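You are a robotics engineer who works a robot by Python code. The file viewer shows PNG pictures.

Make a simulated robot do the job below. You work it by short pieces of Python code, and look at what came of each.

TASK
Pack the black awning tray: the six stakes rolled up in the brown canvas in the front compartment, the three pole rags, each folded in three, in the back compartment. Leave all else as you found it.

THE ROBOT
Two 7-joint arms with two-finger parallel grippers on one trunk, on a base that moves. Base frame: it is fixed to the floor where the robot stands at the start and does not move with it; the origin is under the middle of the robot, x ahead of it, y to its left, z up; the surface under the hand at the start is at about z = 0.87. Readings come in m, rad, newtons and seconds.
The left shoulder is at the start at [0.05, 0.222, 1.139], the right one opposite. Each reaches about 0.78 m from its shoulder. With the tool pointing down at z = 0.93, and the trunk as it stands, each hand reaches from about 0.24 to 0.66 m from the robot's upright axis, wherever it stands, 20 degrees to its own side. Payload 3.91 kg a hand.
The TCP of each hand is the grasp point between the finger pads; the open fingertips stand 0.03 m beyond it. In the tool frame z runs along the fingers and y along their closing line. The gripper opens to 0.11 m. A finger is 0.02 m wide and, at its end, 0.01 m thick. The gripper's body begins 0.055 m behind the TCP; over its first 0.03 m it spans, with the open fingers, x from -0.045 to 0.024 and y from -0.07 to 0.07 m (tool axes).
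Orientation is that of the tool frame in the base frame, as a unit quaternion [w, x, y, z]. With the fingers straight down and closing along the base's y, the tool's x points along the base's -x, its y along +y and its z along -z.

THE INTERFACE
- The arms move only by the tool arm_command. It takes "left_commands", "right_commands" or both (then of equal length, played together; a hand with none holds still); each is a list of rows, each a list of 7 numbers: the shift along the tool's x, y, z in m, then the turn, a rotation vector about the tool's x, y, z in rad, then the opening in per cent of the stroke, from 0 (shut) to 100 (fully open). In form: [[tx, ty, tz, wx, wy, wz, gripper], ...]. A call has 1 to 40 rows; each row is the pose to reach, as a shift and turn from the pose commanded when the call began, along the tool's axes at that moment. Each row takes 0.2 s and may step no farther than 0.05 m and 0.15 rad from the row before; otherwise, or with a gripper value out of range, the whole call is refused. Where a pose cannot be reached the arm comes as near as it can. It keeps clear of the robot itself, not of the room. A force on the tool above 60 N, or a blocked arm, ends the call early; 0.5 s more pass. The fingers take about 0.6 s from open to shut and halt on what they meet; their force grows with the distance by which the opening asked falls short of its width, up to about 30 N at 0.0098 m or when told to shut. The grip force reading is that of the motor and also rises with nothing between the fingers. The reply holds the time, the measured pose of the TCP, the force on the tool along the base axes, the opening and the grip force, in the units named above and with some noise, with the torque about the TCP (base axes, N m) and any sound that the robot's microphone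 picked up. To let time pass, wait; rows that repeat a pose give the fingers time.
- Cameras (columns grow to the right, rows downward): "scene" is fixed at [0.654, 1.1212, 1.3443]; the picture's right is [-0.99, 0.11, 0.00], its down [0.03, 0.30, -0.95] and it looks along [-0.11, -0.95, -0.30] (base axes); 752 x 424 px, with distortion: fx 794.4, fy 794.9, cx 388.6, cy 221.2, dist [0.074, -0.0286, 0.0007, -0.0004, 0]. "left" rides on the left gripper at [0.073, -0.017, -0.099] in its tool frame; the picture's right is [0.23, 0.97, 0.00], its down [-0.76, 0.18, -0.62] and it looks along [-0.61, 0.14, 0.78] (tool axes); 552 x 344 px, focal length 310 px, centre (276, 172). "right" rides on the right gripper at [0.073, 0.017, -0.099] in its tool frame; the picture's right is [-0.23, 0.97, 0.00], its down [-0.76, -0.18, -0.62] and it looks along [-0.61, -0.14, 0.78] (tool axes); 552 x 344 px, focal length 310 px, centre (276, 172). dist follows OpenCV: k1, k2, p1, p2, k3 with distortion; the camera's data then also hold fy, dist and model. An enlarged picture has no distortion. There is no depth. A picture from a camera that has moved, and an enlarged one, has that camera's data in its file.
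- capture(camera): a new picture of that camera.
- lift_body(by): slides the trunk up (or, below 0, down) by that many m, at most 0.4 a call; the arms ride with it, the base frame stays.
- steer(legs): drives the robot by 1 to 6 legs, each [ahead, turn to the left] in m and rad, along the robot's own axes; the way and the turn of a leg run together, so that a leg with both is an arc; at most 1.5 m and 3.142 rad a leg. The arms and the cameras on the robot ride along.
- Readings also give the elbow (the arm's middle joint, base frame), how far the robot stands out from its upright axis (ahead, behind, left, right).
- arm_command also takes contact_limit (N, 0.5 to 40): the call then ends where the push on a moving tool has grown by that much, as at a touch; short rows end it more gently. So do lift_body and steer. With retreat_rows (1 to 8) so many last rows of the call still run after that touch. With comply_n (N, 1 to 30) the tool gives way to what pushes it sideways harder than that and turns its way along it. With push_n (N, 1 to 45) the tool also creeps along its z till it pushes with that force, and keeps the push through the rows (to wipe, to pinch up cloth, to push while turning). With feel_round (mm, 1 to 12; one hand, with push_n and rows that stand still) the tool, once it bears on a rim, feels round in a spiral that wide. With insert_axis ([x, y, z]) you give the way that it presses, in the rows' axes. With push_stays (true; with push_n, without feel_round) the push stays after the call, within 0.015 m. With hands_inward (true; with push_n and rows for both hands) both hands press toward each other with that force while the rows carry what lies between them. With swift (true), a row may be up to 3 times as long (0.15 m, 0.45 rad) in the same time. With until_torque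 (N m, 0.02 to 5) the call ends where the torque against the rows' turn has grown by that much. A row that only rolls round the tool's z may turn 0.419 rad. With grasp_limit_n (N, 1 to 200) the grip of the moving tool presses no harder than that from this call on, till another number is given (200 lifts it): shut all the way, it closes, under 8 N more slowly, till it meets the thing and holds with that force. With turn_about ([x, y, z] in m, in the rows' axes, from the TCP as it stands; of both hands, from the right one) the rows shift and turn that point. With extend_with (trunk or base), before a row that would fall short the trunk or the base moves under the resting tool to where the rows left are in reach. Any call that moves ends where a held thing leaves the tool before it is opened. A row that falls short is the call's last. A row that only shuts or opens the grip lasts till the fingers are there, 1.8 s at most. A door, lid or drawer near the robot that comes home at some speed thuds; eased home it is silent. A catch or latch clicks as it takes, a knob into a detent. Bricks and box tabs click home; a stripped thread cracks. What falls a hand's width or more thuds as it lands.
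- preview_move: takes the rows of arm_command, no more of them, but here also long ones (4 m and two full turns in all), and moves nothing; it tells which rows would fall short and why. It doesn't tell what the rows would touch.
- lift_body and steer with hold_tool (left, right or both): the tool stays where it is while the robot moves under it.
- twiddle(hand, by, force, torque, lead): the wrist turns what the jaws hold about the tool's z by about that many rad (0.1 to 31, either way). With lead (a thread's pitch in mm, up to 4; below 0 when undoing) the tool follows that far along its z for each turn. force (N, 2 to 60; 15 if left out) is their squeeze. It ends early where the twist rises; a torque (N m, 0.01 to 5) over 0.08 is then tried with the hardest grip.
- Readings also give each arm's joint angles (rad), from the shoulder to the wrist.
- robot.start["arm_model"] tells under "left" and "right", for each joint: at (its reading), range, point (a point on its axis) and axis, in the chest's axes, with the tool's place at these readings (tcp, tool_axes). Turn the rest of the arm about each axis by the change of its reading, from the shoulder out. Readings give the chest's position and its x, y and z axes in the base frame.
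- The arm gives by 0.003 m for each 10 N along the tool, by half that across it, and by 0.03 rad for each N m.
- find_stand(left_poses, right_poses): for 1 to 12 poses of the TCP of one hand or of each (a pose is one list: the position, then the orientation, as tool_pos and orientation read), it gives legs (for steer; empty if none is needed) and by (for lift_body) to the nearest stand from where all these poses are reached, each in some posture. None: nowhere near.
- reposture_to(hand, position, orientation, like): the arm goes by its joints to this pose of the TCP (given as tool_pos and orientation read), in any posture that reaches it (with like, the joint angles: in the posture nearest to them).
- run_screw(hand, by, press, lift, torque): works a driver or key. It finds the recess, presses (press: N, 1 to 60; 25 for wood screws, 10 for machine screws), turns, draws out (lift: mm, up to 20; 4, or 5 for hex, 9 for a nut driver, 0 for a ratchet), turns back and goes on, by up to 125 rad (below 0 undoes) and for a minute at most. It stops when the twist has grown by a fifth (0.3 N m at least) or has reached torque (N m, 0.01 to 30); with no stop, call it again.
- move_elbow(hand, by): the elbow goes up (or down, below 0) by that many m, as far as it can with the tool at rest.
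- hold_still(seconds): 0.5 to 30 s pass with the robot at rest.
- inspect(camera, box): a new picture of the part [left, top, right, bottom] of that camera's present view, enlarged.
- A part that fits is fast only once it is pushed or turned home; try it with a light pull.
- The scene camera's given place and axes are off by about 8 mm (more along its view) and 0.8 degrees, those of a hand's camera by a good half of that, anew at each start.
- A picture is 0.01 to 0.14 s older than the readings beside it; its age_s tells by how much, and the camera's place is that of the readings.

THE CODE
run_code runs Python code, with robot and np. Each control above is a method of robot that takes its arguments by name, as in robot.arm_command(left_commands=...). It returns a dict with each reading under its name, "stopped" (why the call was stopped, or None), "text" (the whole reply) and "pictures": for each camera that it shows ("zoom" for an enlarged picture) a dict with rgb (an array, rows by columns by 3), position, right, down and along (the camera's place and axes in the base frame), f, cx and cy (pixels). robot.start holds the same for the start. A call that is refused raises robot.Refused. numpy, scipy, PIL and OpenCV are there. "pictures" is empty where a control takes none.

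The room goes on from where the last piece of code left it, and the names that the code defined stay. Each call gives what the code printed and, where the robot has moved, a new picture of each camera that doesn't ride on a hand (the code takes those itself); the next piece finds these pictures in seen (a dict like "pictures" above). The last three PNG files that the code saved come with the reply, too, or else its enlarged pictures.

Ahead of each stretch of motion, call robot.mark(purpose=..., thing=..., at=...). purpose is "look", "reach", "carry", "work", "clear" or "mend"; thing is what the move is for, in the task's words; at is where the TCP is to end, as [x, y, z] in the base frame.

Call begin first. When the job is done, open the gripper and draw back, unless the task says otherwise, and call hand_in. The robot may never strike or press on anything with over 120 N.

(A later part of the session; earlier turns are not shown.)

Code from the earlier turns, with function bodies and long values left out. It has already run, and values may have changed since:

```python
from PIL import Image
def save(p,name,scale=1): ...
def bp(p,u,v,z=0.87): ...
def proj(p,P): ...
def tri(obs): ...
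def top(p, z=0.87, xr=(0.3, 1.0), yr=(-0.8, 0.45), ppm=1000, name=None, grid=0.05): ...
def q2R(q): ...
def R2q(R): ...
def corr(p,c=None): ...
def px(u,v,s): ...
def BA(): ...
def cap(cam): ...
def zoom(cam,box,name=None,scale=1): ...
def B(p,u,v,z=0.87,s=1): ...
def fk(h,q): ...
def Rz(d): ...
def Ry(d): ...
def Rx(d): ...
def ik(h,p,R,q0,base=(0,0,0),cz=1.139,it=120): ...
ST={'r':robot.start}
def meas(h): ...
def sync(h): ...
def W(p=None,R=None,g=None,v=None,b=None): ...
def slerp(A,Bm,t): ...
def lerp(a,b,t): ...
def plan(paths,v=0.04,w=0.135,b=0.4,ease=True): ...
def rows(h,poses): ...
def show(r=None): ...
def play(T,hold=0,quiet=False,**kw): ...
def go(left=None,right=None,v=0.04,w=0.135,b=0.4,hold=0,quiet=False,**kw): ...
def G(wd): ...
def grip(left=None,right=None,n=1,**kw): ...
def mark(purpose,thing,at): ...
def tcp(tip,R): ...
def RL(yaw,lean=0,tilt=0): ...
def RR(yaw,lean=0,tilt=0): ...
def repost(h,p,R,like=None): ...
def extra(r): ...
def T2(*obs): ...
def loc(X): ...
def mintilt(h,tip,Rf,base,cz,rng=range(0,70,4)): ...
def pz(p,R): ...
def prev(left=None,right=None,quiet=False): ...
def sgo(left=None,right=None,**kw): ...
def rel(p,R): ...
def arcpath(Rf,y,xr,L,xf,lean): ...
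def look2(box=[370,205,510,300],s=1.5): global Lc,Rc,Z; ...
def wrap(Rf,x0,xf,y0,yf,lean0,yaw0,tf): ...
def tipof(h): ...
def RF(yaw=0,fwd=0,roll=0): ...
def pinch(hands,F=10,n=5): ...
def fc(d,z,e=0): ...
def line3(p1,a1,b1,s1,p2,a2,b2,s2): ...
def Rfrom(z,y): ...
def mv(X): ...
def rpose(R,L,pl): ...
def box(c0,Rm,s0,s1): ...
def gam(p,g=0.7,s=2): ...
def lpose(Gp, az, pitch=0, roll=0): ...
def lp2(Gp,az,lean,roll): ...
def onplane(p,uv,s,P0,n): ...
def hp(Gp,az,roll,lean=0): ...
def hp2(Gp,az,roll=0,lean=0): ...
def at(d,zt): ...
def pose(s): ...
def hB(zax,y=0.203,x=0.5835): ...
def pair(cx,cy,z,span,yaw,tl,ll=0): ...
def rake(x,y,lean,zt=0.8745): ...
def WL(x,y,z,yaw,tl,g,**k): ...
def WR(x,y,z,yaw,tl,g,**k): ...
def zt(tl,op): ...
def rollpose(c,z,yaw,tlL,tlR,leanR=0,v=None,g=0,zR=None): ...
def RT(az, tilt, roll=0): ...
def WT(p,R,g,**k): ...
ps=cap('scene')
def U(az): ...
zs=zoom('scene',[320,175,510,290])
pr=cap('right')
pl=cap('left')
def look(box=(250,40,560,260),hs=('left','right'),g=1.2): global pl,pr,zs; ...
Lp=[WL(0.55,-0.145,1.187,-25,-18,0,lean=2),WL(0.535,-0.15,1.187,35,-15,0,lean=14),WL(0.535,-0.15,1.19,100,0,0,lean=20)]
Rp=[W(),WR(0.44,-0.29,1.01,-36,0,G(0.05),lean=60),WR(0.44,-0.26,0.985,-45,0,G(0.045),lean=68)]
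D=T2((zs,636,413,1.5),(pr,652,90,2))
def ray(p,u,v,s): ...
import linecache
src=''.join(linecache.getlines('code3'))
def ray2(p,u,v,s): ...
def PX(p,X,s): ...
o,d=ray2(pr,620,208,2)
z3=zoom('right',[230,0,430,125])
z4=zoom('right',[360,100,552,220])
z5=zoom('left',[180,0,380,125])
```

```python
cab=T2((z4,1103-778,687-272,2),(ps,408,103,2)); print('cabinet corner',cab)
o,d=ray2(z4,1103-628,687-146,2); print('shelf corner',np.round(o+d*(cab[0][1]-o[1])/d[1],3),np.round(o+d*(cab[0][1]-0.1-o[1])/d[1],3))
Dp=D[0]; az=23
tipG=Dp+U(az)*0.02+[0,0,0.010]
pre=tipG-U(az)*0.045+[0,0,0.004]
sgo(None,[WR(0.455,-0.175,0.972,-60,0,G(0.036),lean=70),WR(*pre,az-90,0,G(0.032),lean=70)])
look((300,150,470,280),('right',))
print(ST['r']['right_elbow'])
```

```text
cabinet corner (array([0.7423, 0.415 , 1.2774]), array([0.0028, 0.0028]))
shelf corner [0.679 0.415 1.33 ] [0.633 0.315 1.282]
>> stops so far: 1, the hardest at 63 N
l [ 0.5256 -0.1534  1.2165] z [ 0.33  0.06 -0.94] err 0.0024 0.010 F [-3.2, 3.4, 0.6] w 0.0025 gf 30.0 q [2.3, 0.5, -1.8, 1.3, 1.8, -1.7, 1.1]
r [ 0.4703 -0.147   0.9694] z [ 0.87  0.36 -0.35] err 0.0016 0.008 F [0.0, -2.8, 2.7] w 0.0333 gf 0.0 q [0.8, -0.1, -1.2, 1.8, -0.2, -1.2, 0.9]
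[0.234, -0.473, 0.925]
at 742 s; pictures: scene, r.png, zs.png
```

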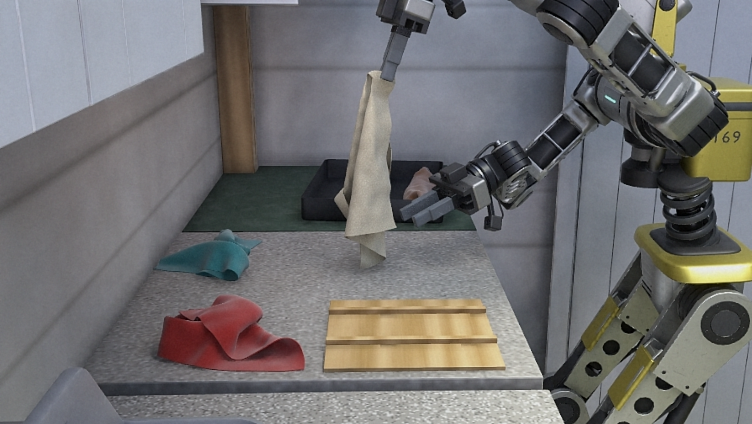

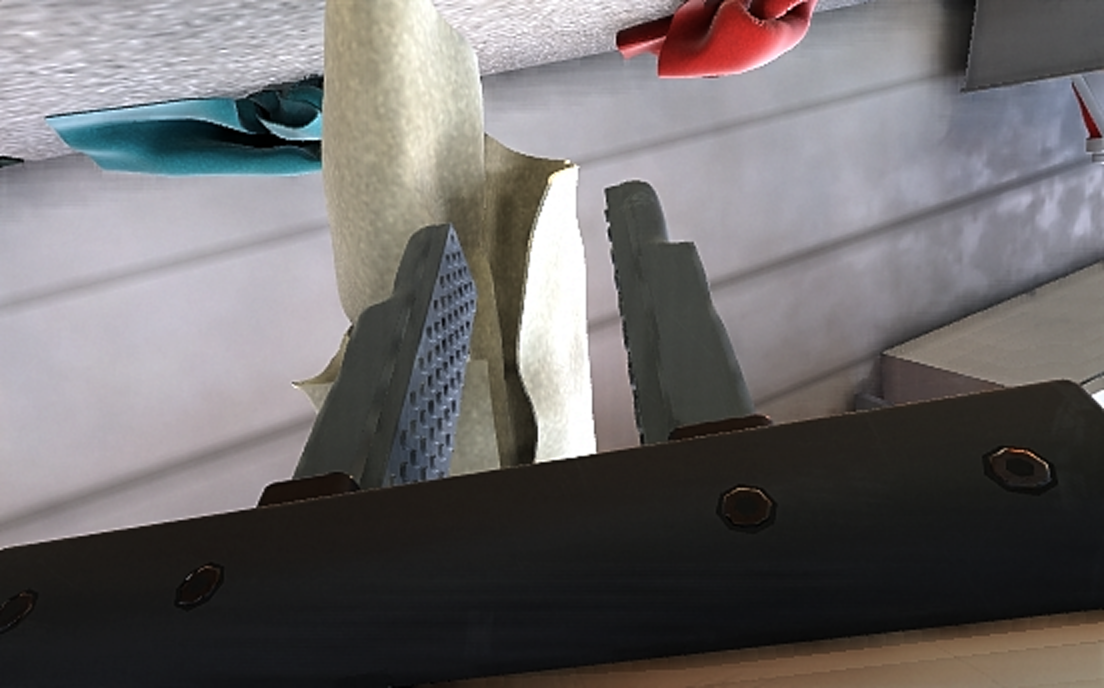

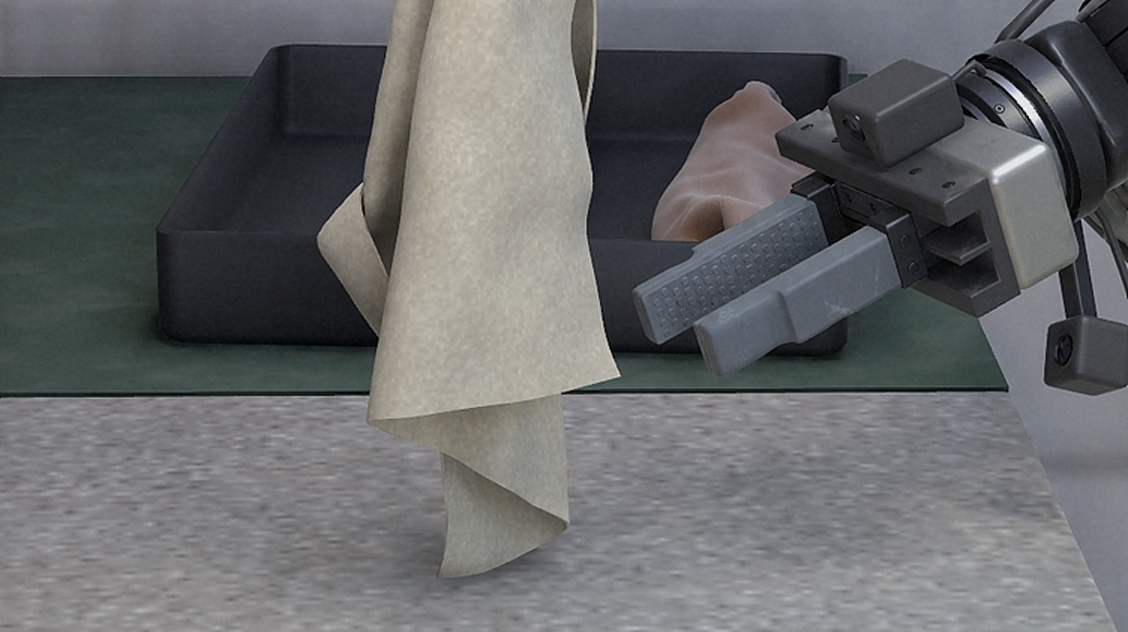

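```python
D=T2((zs,620,377,1.5),(pr,568,161,2)); print(D)
Dp=D[0]; tipG=Dp+U(az)*0.021+[0,0,0.008]; print(tipG)
assert np.linalg.norm(Dp-[0.518,-0.125,0.946])<0.012
sgo(None,[WR(*tipG,az-90,0,G(0.032),lean=70,v=0.025)],quiet=True)
print(ST['r']['right_elbow'])
look((300,150,470,280),('right',))
```

```text
(array([ 0.5168, -0.1192,  0.9452]), array([0.0017, 0.0017]))
[ 0.5361306  -0.11099465  0.9532    ]
>> stops so far: 1, the hardest at 63 N
[0.248, -0.45, 0.942]
at 744 s; pictures: scene, r.png, zs.png
```

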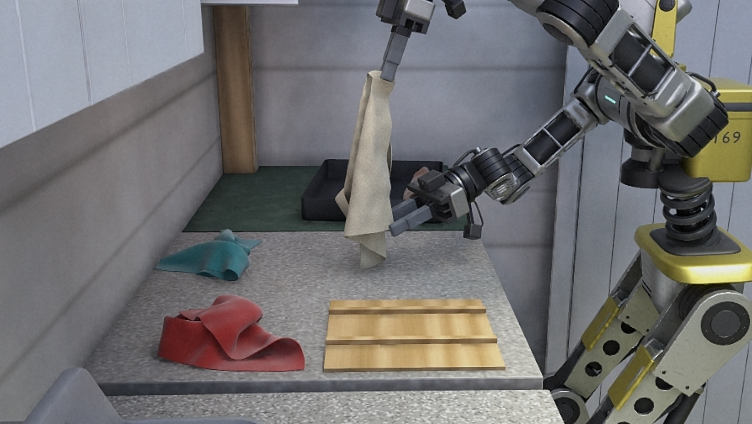

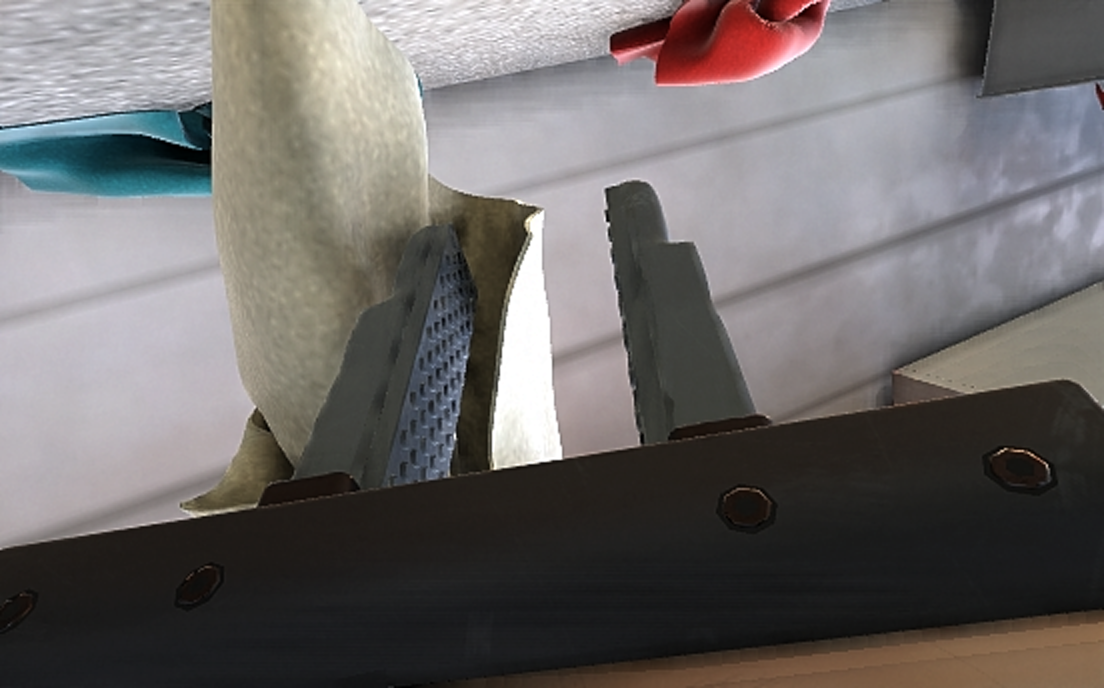

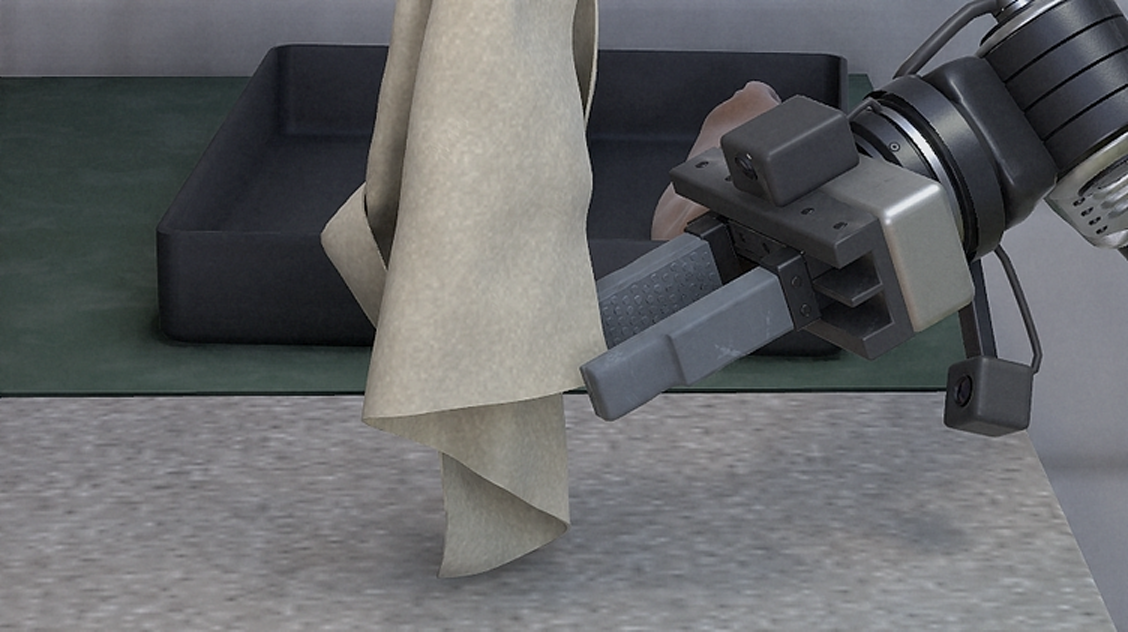

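```python
grip(right=0)
look((300,150,470,280),('right',))
print(np.linalg.norm(tipof('left')-tipof('right')))
```

```text
>> stops so far: 1, the hardest at 63 N
l [ 0.5256 -0.1533  1.2165] z [ 0.33  0.06 -0.94] err 0.0024 0.010 F [-1.8, 2.7, 0.6] w 0.0025 gf 29.7 q [2.3, 0.5, -1.8, 1.3, 1.8, -1.7, 1.1]
r [ 0.5115 -0.1234  0.9623] z [ 0.86  0.36 -0.35] err 0.0022 0.006 F [-0.3, -4.2, 1.6] w 0.002 gf 30.2 q [0.8, -0.2, -1.2, 1.5, -0.2, -1.1, 0.9]
0.239993616327257
at 746 s; pictures: scene, r.png, zs.png
```

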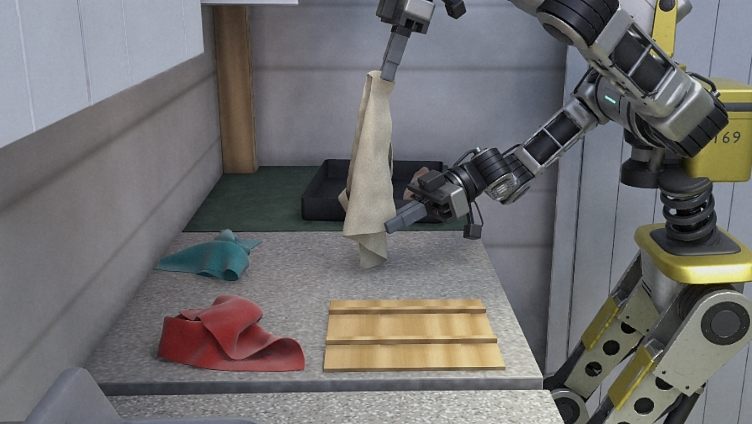

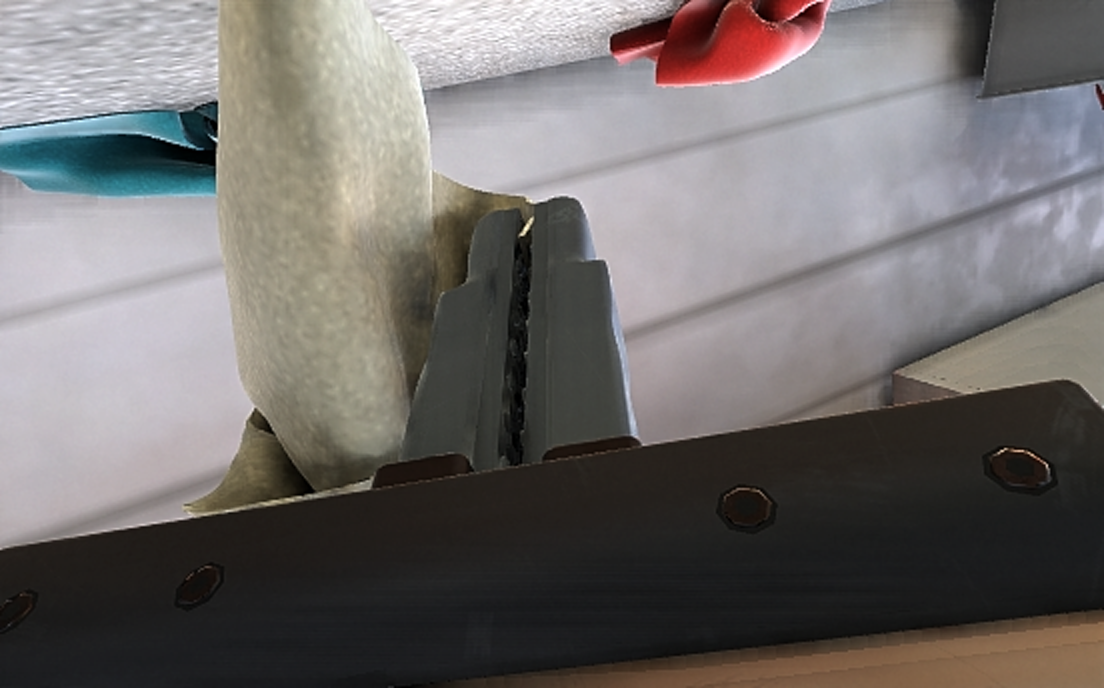

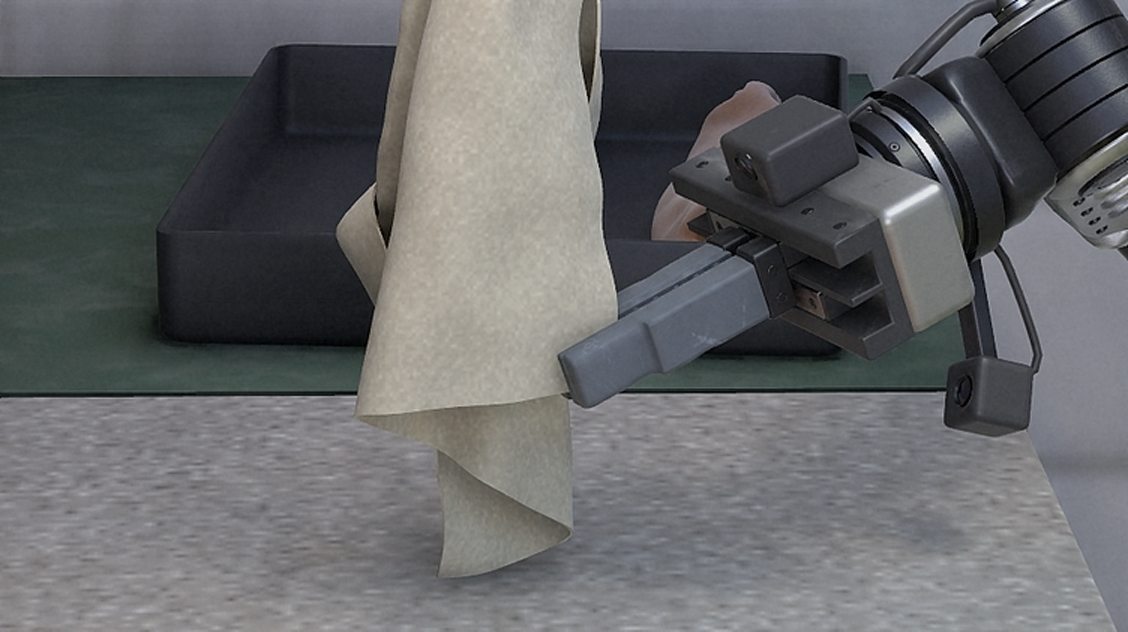

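```python
Lp=[WL(0.505,-0.125,1.18,120,0,0,lean=10),WL(0.455,-0.085,1.168,150,0,0,lean=-15),WL(0.43,-0.062,1.15,175,0,0,lean=-30)]
Rp=[WR(0.45,-0.175,0.975,-55,0,0,lean=58),WR(0.415,-0.265,1.05,-25,0,0,lean=28),WR(0.41,-0.297,1.15,-5,0,0,lean=0)]
def spans(Lp,Rp,**k):
    T=plan({'left':Lp,'right':Rp},**k)
    for (p,R,g),(q,S,_) in zip(T['left'],T['right']):
        a=p+0.03*R[:,2]; b=q+0.03*S[:,2]
        print('span %.3f'%np.linalg.norm(a-b),'wristL',np.round(p-0.19*R[:,2],3),'wristR',np.round(q-0.19*S[:,2],3))
spans(Lp,Rp); prev(Lp,Rp)
```

```text
span 0.233 wristL [ 0.462 -0.161  1.397] wristR [ 0.337 -0.208  1.039]
span 0.222 wristL [ 0.466 -0.155  1.397] wristR [ 0.32  -0.239  1.061]
span 0.216 wristL [ 0.47  -0.147  1.397] wristR [ 0.308 -0.267  1.084]
span 0.210 wristL [ 0.475 -0.132  1.397] wristR [ 0.309 -0.292  1.111]
span 0.205 wristL [ 0.478 -0.115  1.396] wristR [ 0.317 -0.312  1.14 ]
span 0.203 wristL [ 0.481 -0.096  1.393] wristR [ 0.33  -0.328  1.168]
span 0.205 wristL [ 0.483 -0.077  1.39 ] wristR [ 0.344 -0.34   1.195]
span 0.208 wristL [ 0.483 -0.056  1.385] wristR [ 0.357 -0.348  1.222]
span 0.211 wristL [ 0.48  -0.036  1.379] wristR [ 0.37 -0.35  1.25]
span 0.214 wristL [ 0.475 -0.015  1.372] wristR [ 0.382 -0.345  1.278]
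span 0.217 wristL [0.467 0.004 1.364] wristR [ 0.392 -0.334  1.307]
span 0.221 wristL [0.457 0.022 1.355] wristR [ 0.4   -0.32   1.334]
span 0.230 wristL [0.446 0.039 1.345] wristR [ 0.407 -0.305  1.358]
span 0.236 wristL [0.44  0.048 1.341] wristR [ 0.41  -0.297  1.37 ]
every row is in reach
at 746 s; pictures: scene
```

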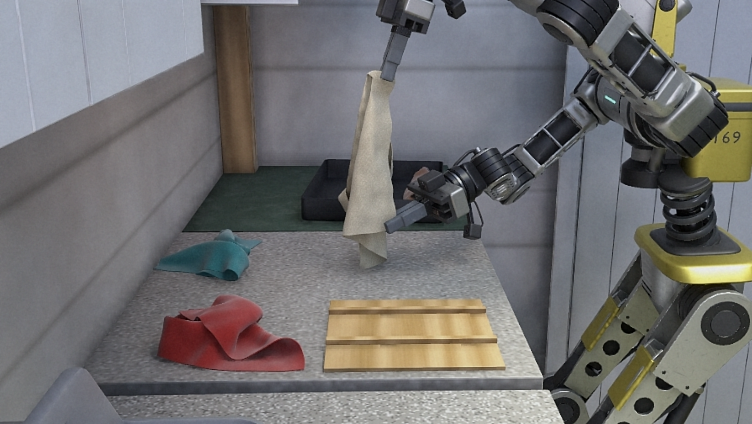

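```python
mark('work','white pole rag, spreading it',tcp([0.41,-0.297,1.15],RR(-5)))
go(Lp,Rp)
look((330,60,560,290),g=1.0)
print(ST['r']['right_elbow'],ST['r']['left_elbow'])
```

```text
>> stops so far: 1, the hardest at 63 N
l [ 0.4322 -0.0486  1.175 ] z [-0.05 -0.49 -0.87] err 0.0020 0.012 F [-1.9, -3.1, 2.9] w 0.0025 gf 30.6 q [2.3, 1.1, -1.8, 1.6, 2.4, -1.6, 2.2]
r [ 0.4102 -0.2973  1.1795] z [-0. -0. -1.] err 0.0006 0.004 F [-1.1, 1.2, -0.8] w 0.002 gf 30.3 q [1.9, 0.1, -1.2, 1.3, 1.8, -2.0, -0.3]
[0.296, -0.53, 1.243] [0.222, 0.196, 1.229]
at 751 s; pictures: scene, l.png, r.png, zs.png
```

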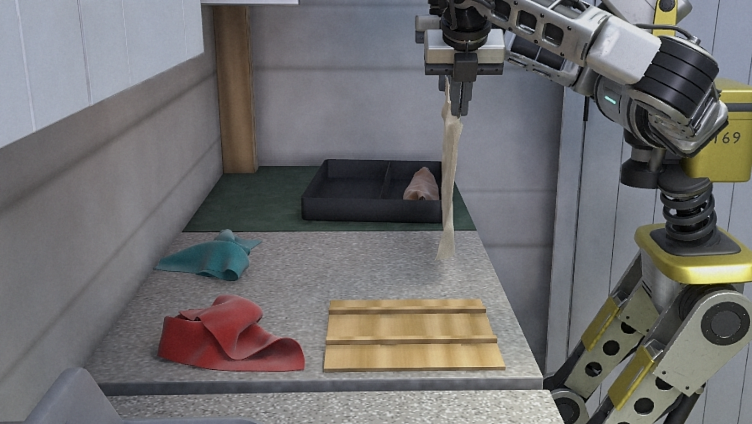

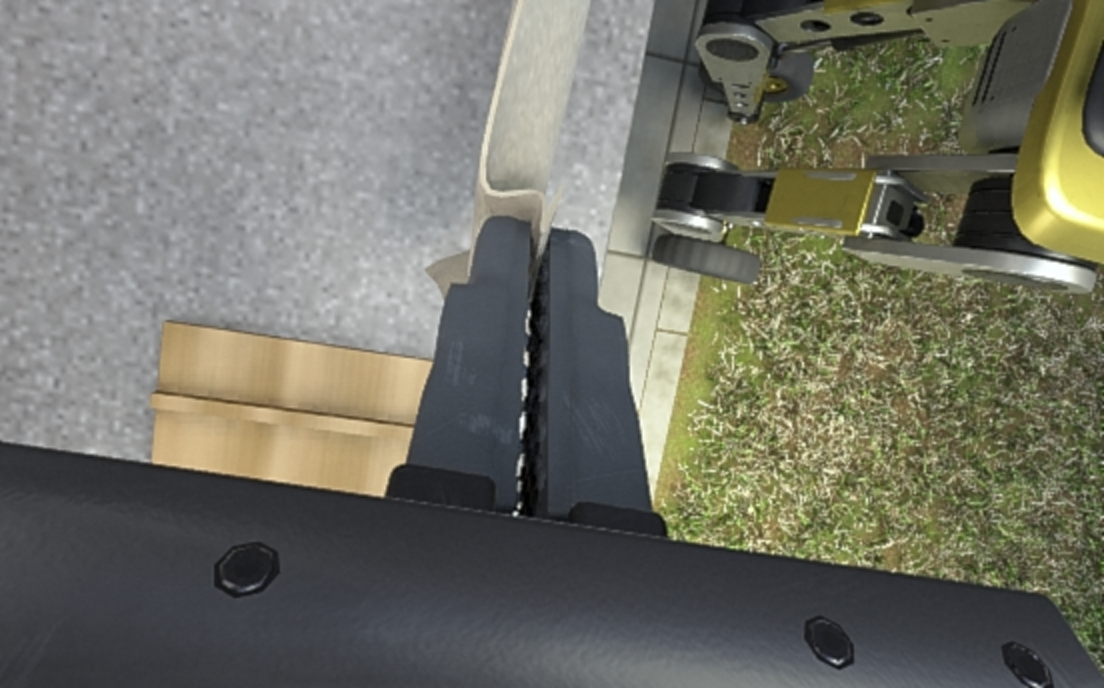

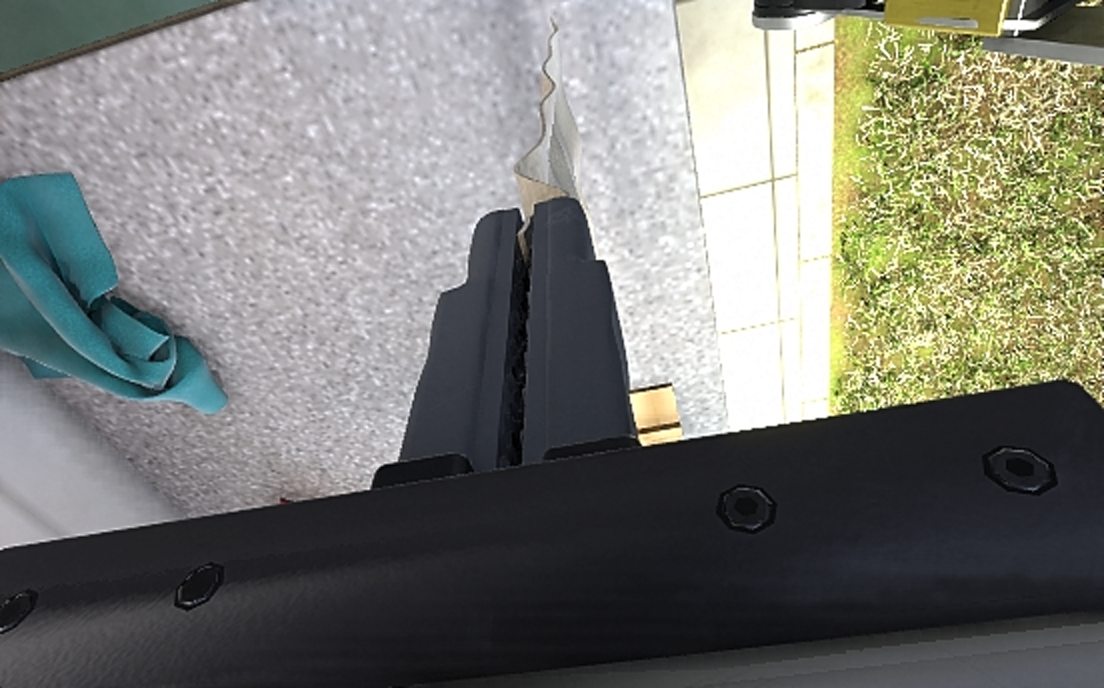

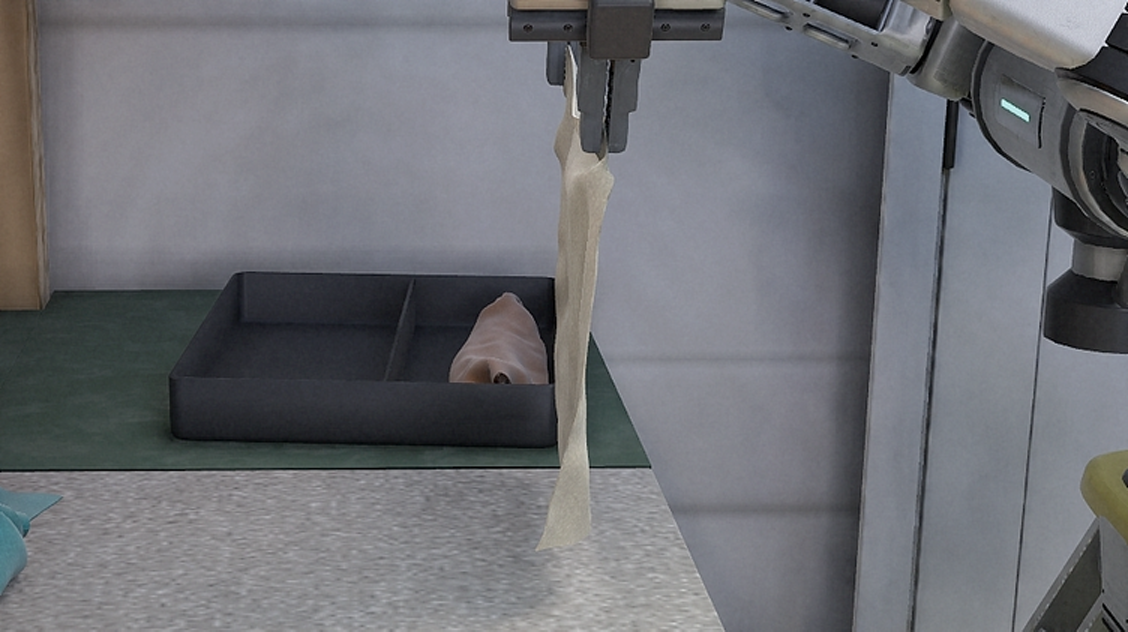

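```python
print('A',T2((zs,538,550,1.5),(pl,426,270,2)))
o,d=ray2(pr,553,18,2)
for z in (0.89,0.90,0.91,0.92): X=o+d*(z-o[2])/d[2]; print('B',np.round(X,3),PX(zs,X,1.5))
z2=zoom('scene',[400,200,500,275]); Image.fromarray(gam(z2,0.9,1.5)).save('z2.png')
```

```text
A (array([ 0.4663, -0.0459,  0.915 ]), array([0.0029, 0.0029]))
B [ 0.409 -0.293  0.89 ] [561. 458.]
B [ 0.408 -0.295  0.9  ] [562. 443.]
B [ 0.407 -0.297  0.91 ] [562. 428.]
B [ 0.407 -0.299  0.92 ] [563. 413.]
at 751 s; pictures: z2.png
```

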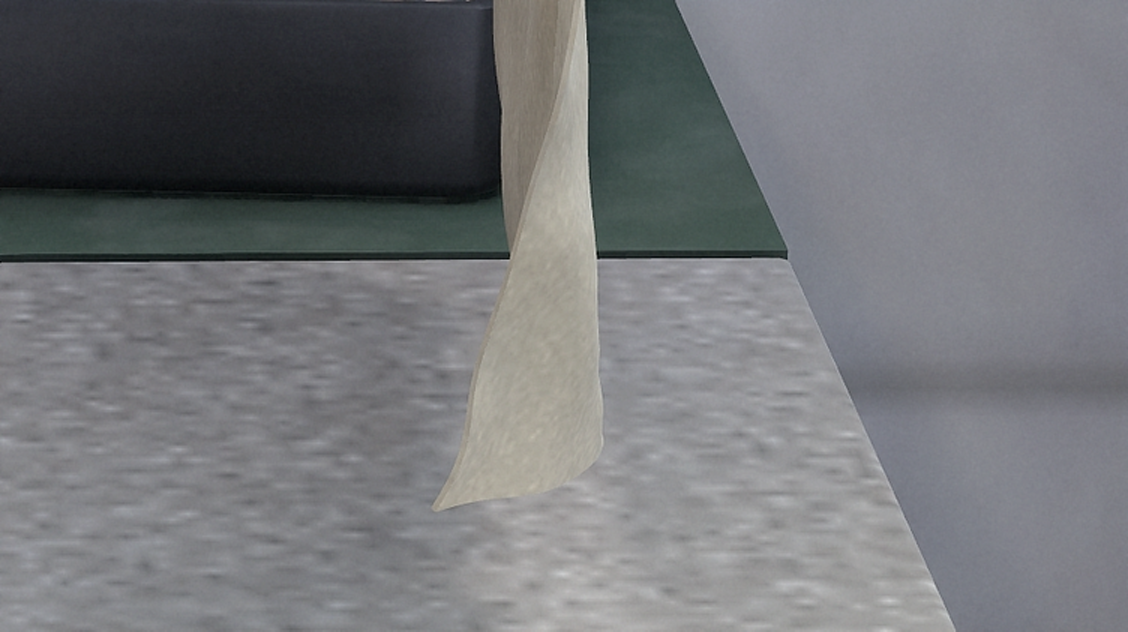

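```python
YAW=-5; E=np.array([-np.sin(np.radians(YAW)),np.cos(np.radians(YAW)),0]); FW=U(YAW); O=np.array([0.42,-0.18,0])
def hem(x,z,tl,span,g=0,v=None,flipL=True,leanL=-30,leanR=0,dy=0,b=None):
    c=O+FW*(x-O[0])+E*dy+[0,0,z]
    a=c+E*span/2; bb=c-E*span/2
    wl=WL(*a,180+YAW,-tl,g,lean=leanL,v=v,b=b) if flipL else WL(*a,YAW,tl,g,lean=leanL,v=v,b=b)
    return wl,WR(*bb,YAW,tl,g,lean=leanR,v=v,b=b)
def both(*ws): return [w[0] for w in ws],[w[1] for w in ws]
def hull(h,p,R):
    pts=[[x,y,z] for x in (-0.045,0.024) for y in (-0.07,0.07) for z in (-0.055,-0.11)]
    pts+=[[0.073+a,(-0.017 if h=='left' else 0.017)+b_,-0.099+c_] for a in (-0.02,0.02) for b_ in (-0.02,0.02) for c_ in (-0.025,0.015)]
    pts+=[[-0.07,b_,c_] for b_ in (-0.02,0.02) for c_ in (-0.06,-0.1)]
    P=p+np.array(pts)@R.T
    w=p-0.19*R[:,2]
    return np.vstack([P]+[w+0.06*np.array(d) for d in ([1,0,0],[0,0,1],[0.7,0,0.7],[0,0,-1])])
def roof(Lp=None,Rp=None):
    T=plan({h:x for h,x in (('left',Lp),('right',Rp)) if x is not None})
    for h in T:
        P=np.vstack([hull(h,p,R) for p,R,g in T[h]])
        hi=P[P[:,2]>1.275]; fr=P[P[:,0]>0.55]
        print(h,'max x above 1.275: %.3f'%(hi[:,0].max() if len(hi) else 0),' max z beyond 0.55: %.3f'%(fr[:,2].max() if len(fr) else 0),' min z of body %.3f'%P[:,2].min())
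Lp,Rp=both(hem(0.51,1.145,-28,0.236),hem(0.592,1.128,-44,0.236),hem(0.565,1.09,-38,0.236),hem(0.385,0.925,-10,0.236))
roof(Lp,Rp); prev(Lp,Rp)
```

```text
left max x above 1.275: 0.554  max z beyond 0.55: 1.278  min z of body 0.963
right max x above 1.275: 0.529  max z beyond 0.55: 1.241  min z of body 0.997
every row is in reach
at 751 s; pictures: scene
```

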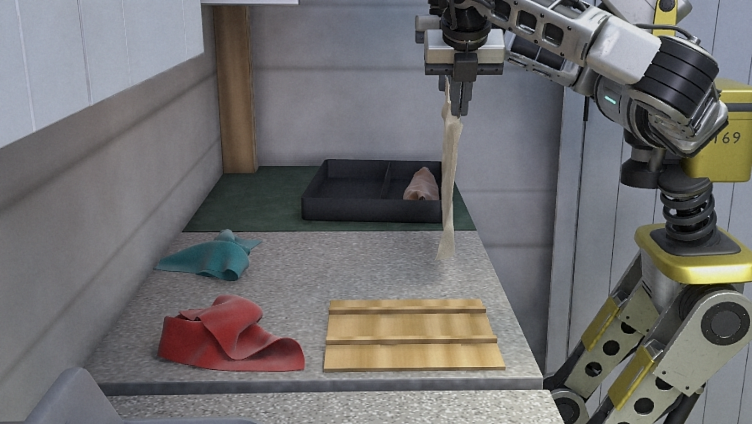

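```python
mark('work','white pole rag, laying it flat',Rp[-1]['p'])
go(Lp,Rp,v=0.032)
look((300,150,520,310),g=1.2)
print(ST['r']['right_elbow'],ST['r']['left_elbow'])
```

```text
>> stops so far: 1, the hardest at 63 N
l [ 0.391  -0.0443  0.9501] z [ 0.09 -0.51 -0.85] err 0.0013 0.012 F [-1.4, 0.2, 1.3] w 0.0025 gf 29.9 q [1.9, 1.5, -2.0, 2.2, 1.9, -1.0, 2.1]
r [ 0.3702 -0.2947  0.9538] z [ 0.18 -0.02 -0.98] err 0.0011 0.009 F [-0.5, -0.3, 1.3] w 0.002 gf 30.4 q [1.6, 0.3, -1.6, 1.9, 1.4, -1.5, 0.1]
[0.306, -0.578, 1.156] [0.156, 0.241, 1.14]
at 755 s; pictures: scene, l.png, r.png, zs.png
```

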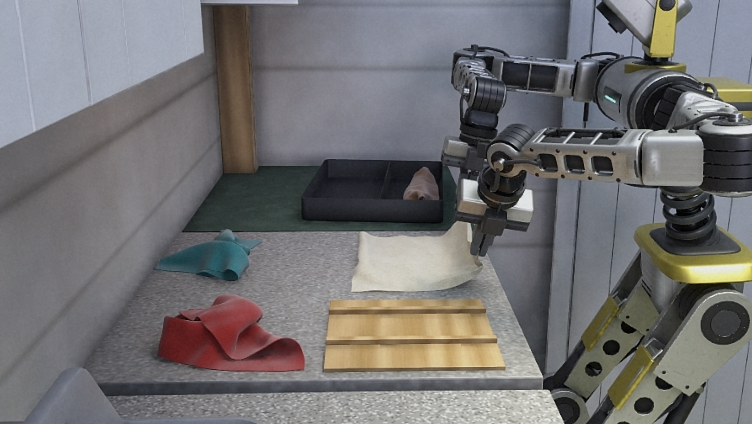

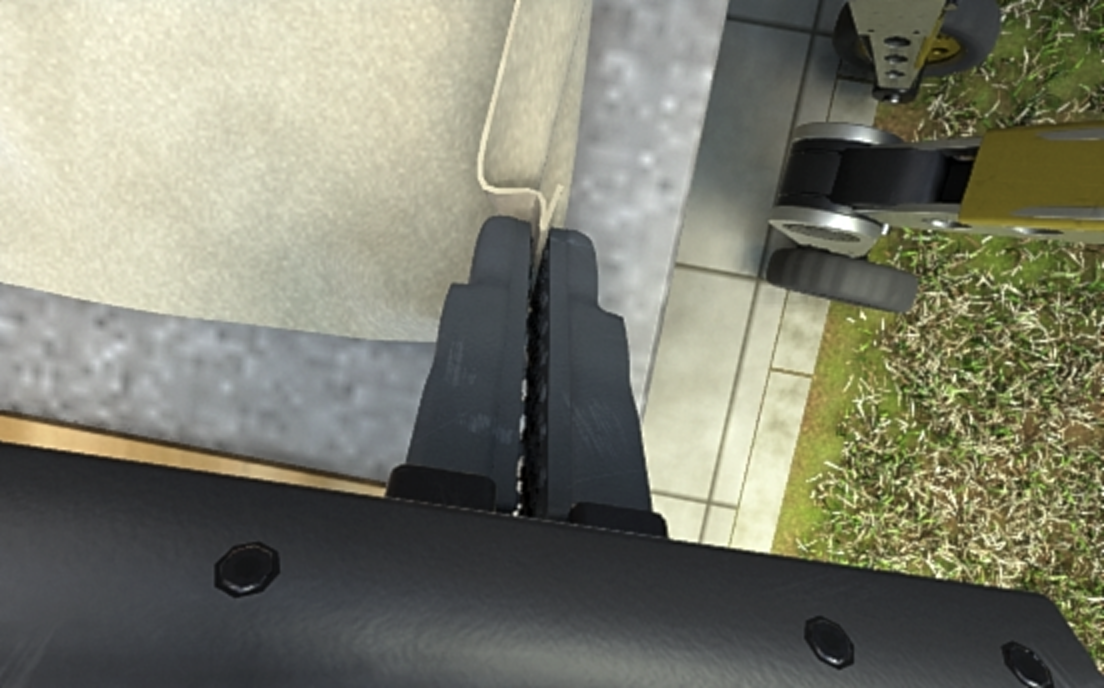

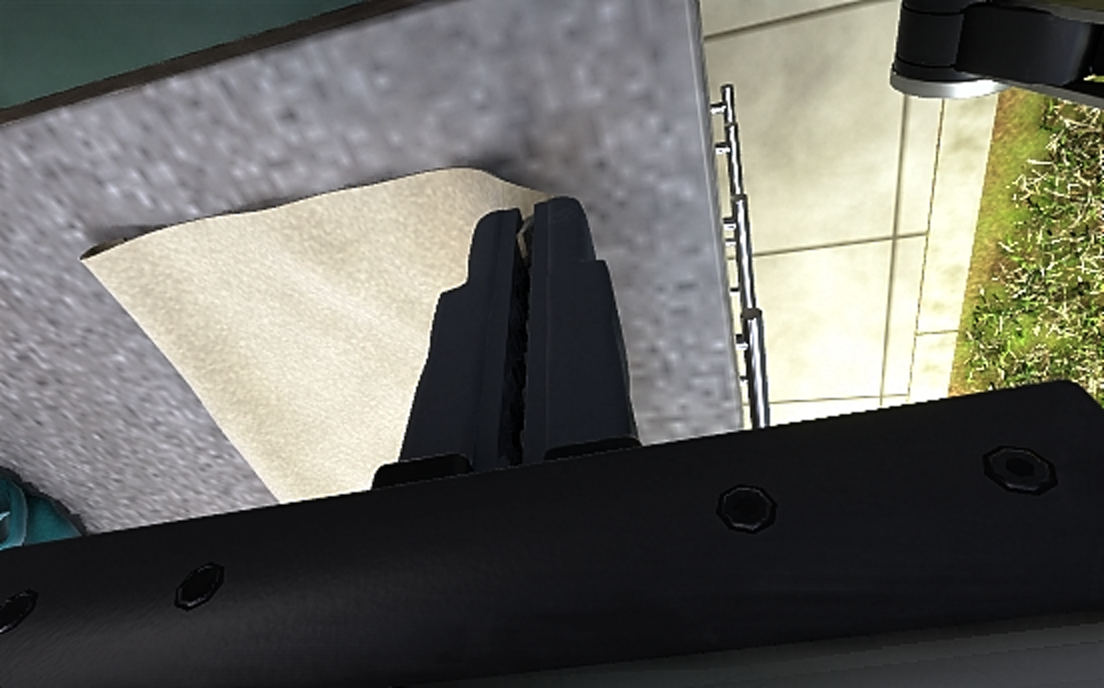

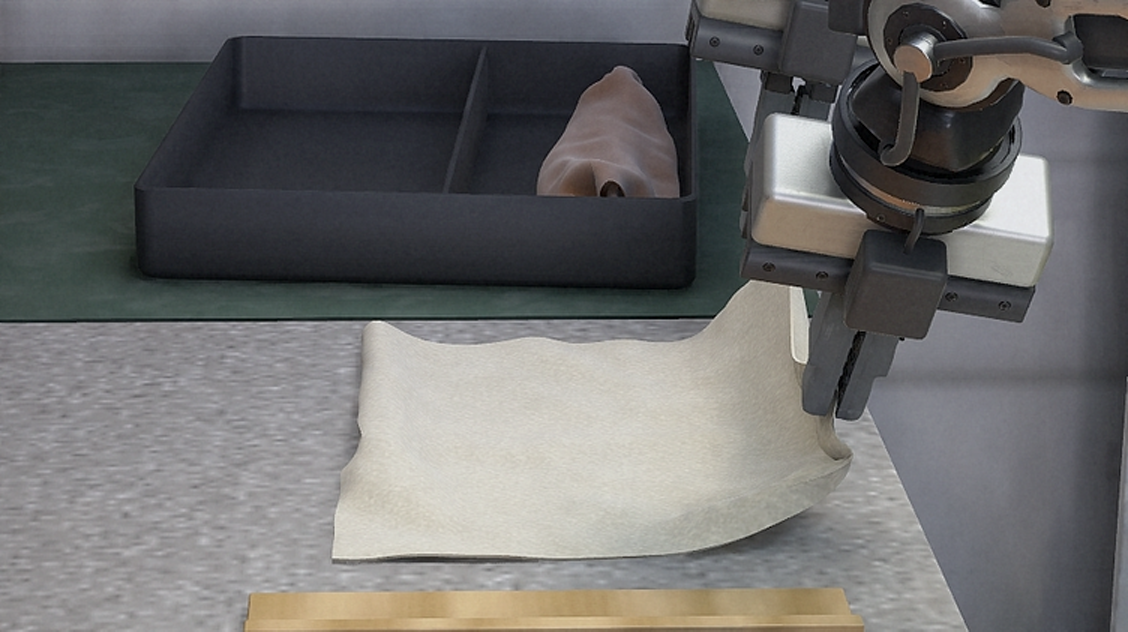

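```python
print('A',B(zs,333,559,0.872,1.5),'mid',B(zs,341,472,0.872,1.5),B(zs,358,433,0.875,1.5),'fold',T2((zs,363,330,1.5),(pr,80,259,2)))
z2=zoom('scene',[335,222,425,298]); Image.fromarray(gam(z2,0.9,1.5)).save('z2.png')
z3=zoom('right',[10,80,170,200]); Image.fromarray(gam(z3,1.0,2)).save('z3.png')
im=top(corr(pr),0.872,(0.36,0.62),(-0.34,-0.04),3000,None,0.02); Image.fromarray(((im/255.)**1.4*255).astype(np.uint8)).save('t.png')
```

```text
A [ 0.5965 -0.033   0.872 ] mid [ 0.5879 -0.1293  0.872 ] [ 0.5783 -0.1686  0.875 ] fold (array([ 0.5684, -0.3035,  0.879 ]), array([0.0014, 0.0014]))
at 755 s; pictures: z2.png, z3.png, t.png
```

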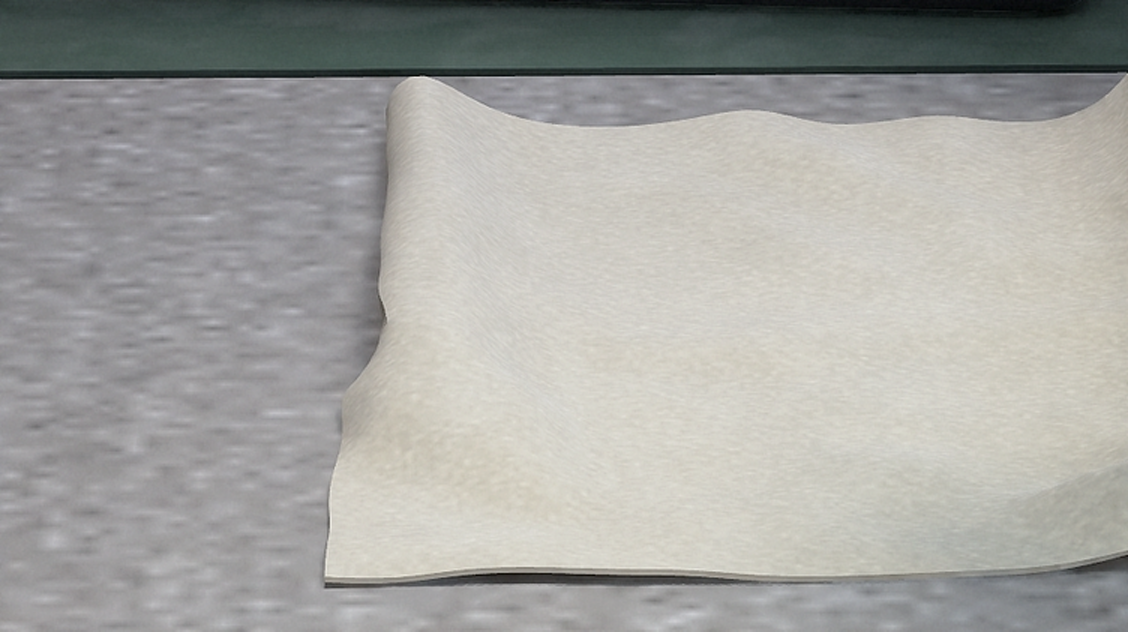

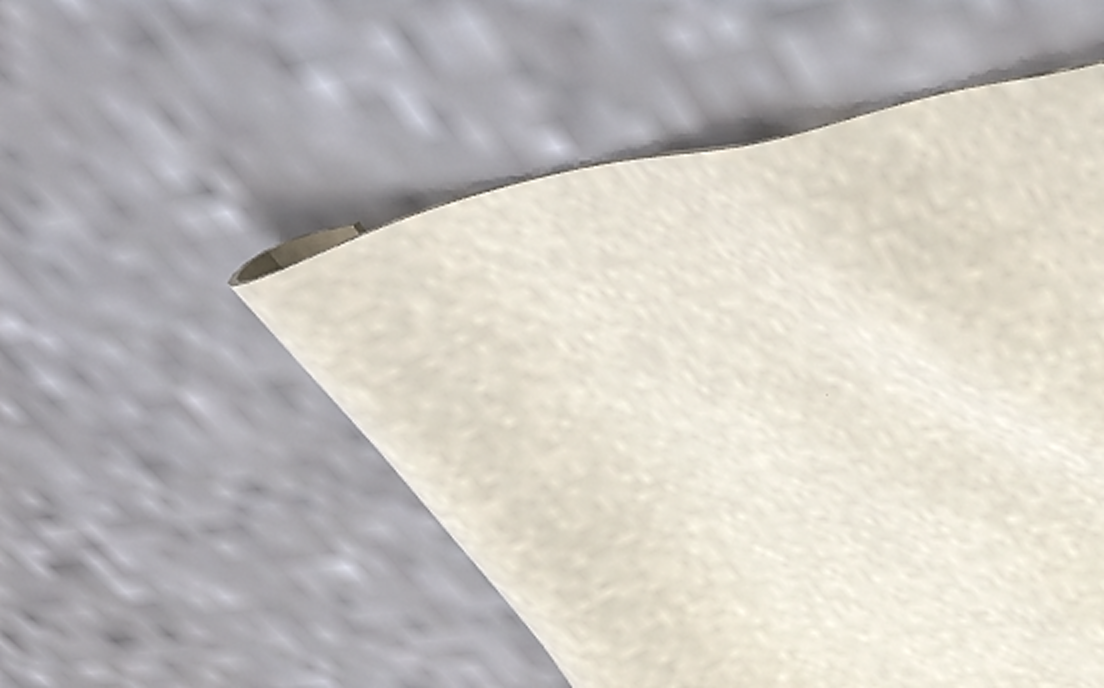

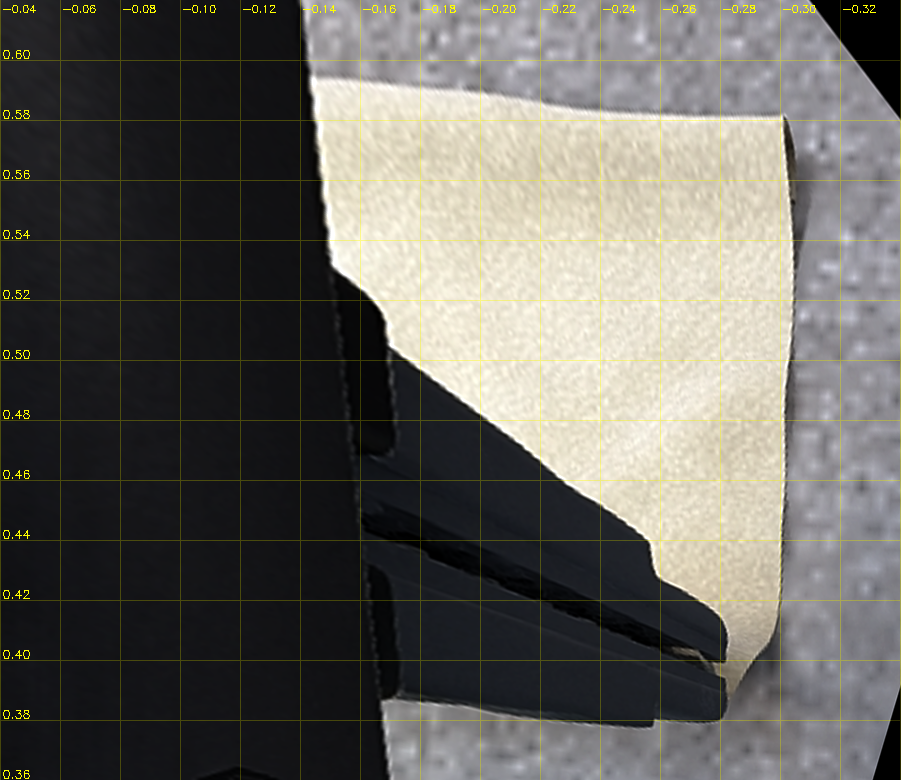

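```python
Lp,Rp=both(hem(0.34,0.93,0,0.236))
sgo(Lp,Rp,v=0.025)
look((320,190,510,310),g=1.2)
```

```text
>> stops so far: 1, the hardest at 63 N
l [ 0.3513 -0.0407  0.9557] z [-0.06 -0.5  -0.87] err 0.0007 0.012 F [-1.0, -2.1, 2.5] w 0.0025 gf 30.1 q [1.9, 1.5, -1.9, 2.2, 2.0, -1.2, 2.2]
r [ 0.3306 -0.291   0.9598] z [ 0.  0. -1.] err 0.0007 0.006 F [0.6, 1.2, -1.9] w 0.002 gf 30.3 q [1.6, 0.3, -1.6, 1.9, 1.6, -1.6, 0.1]
at 756 s; pictures: scene, l.png, r.png, zs.png
```

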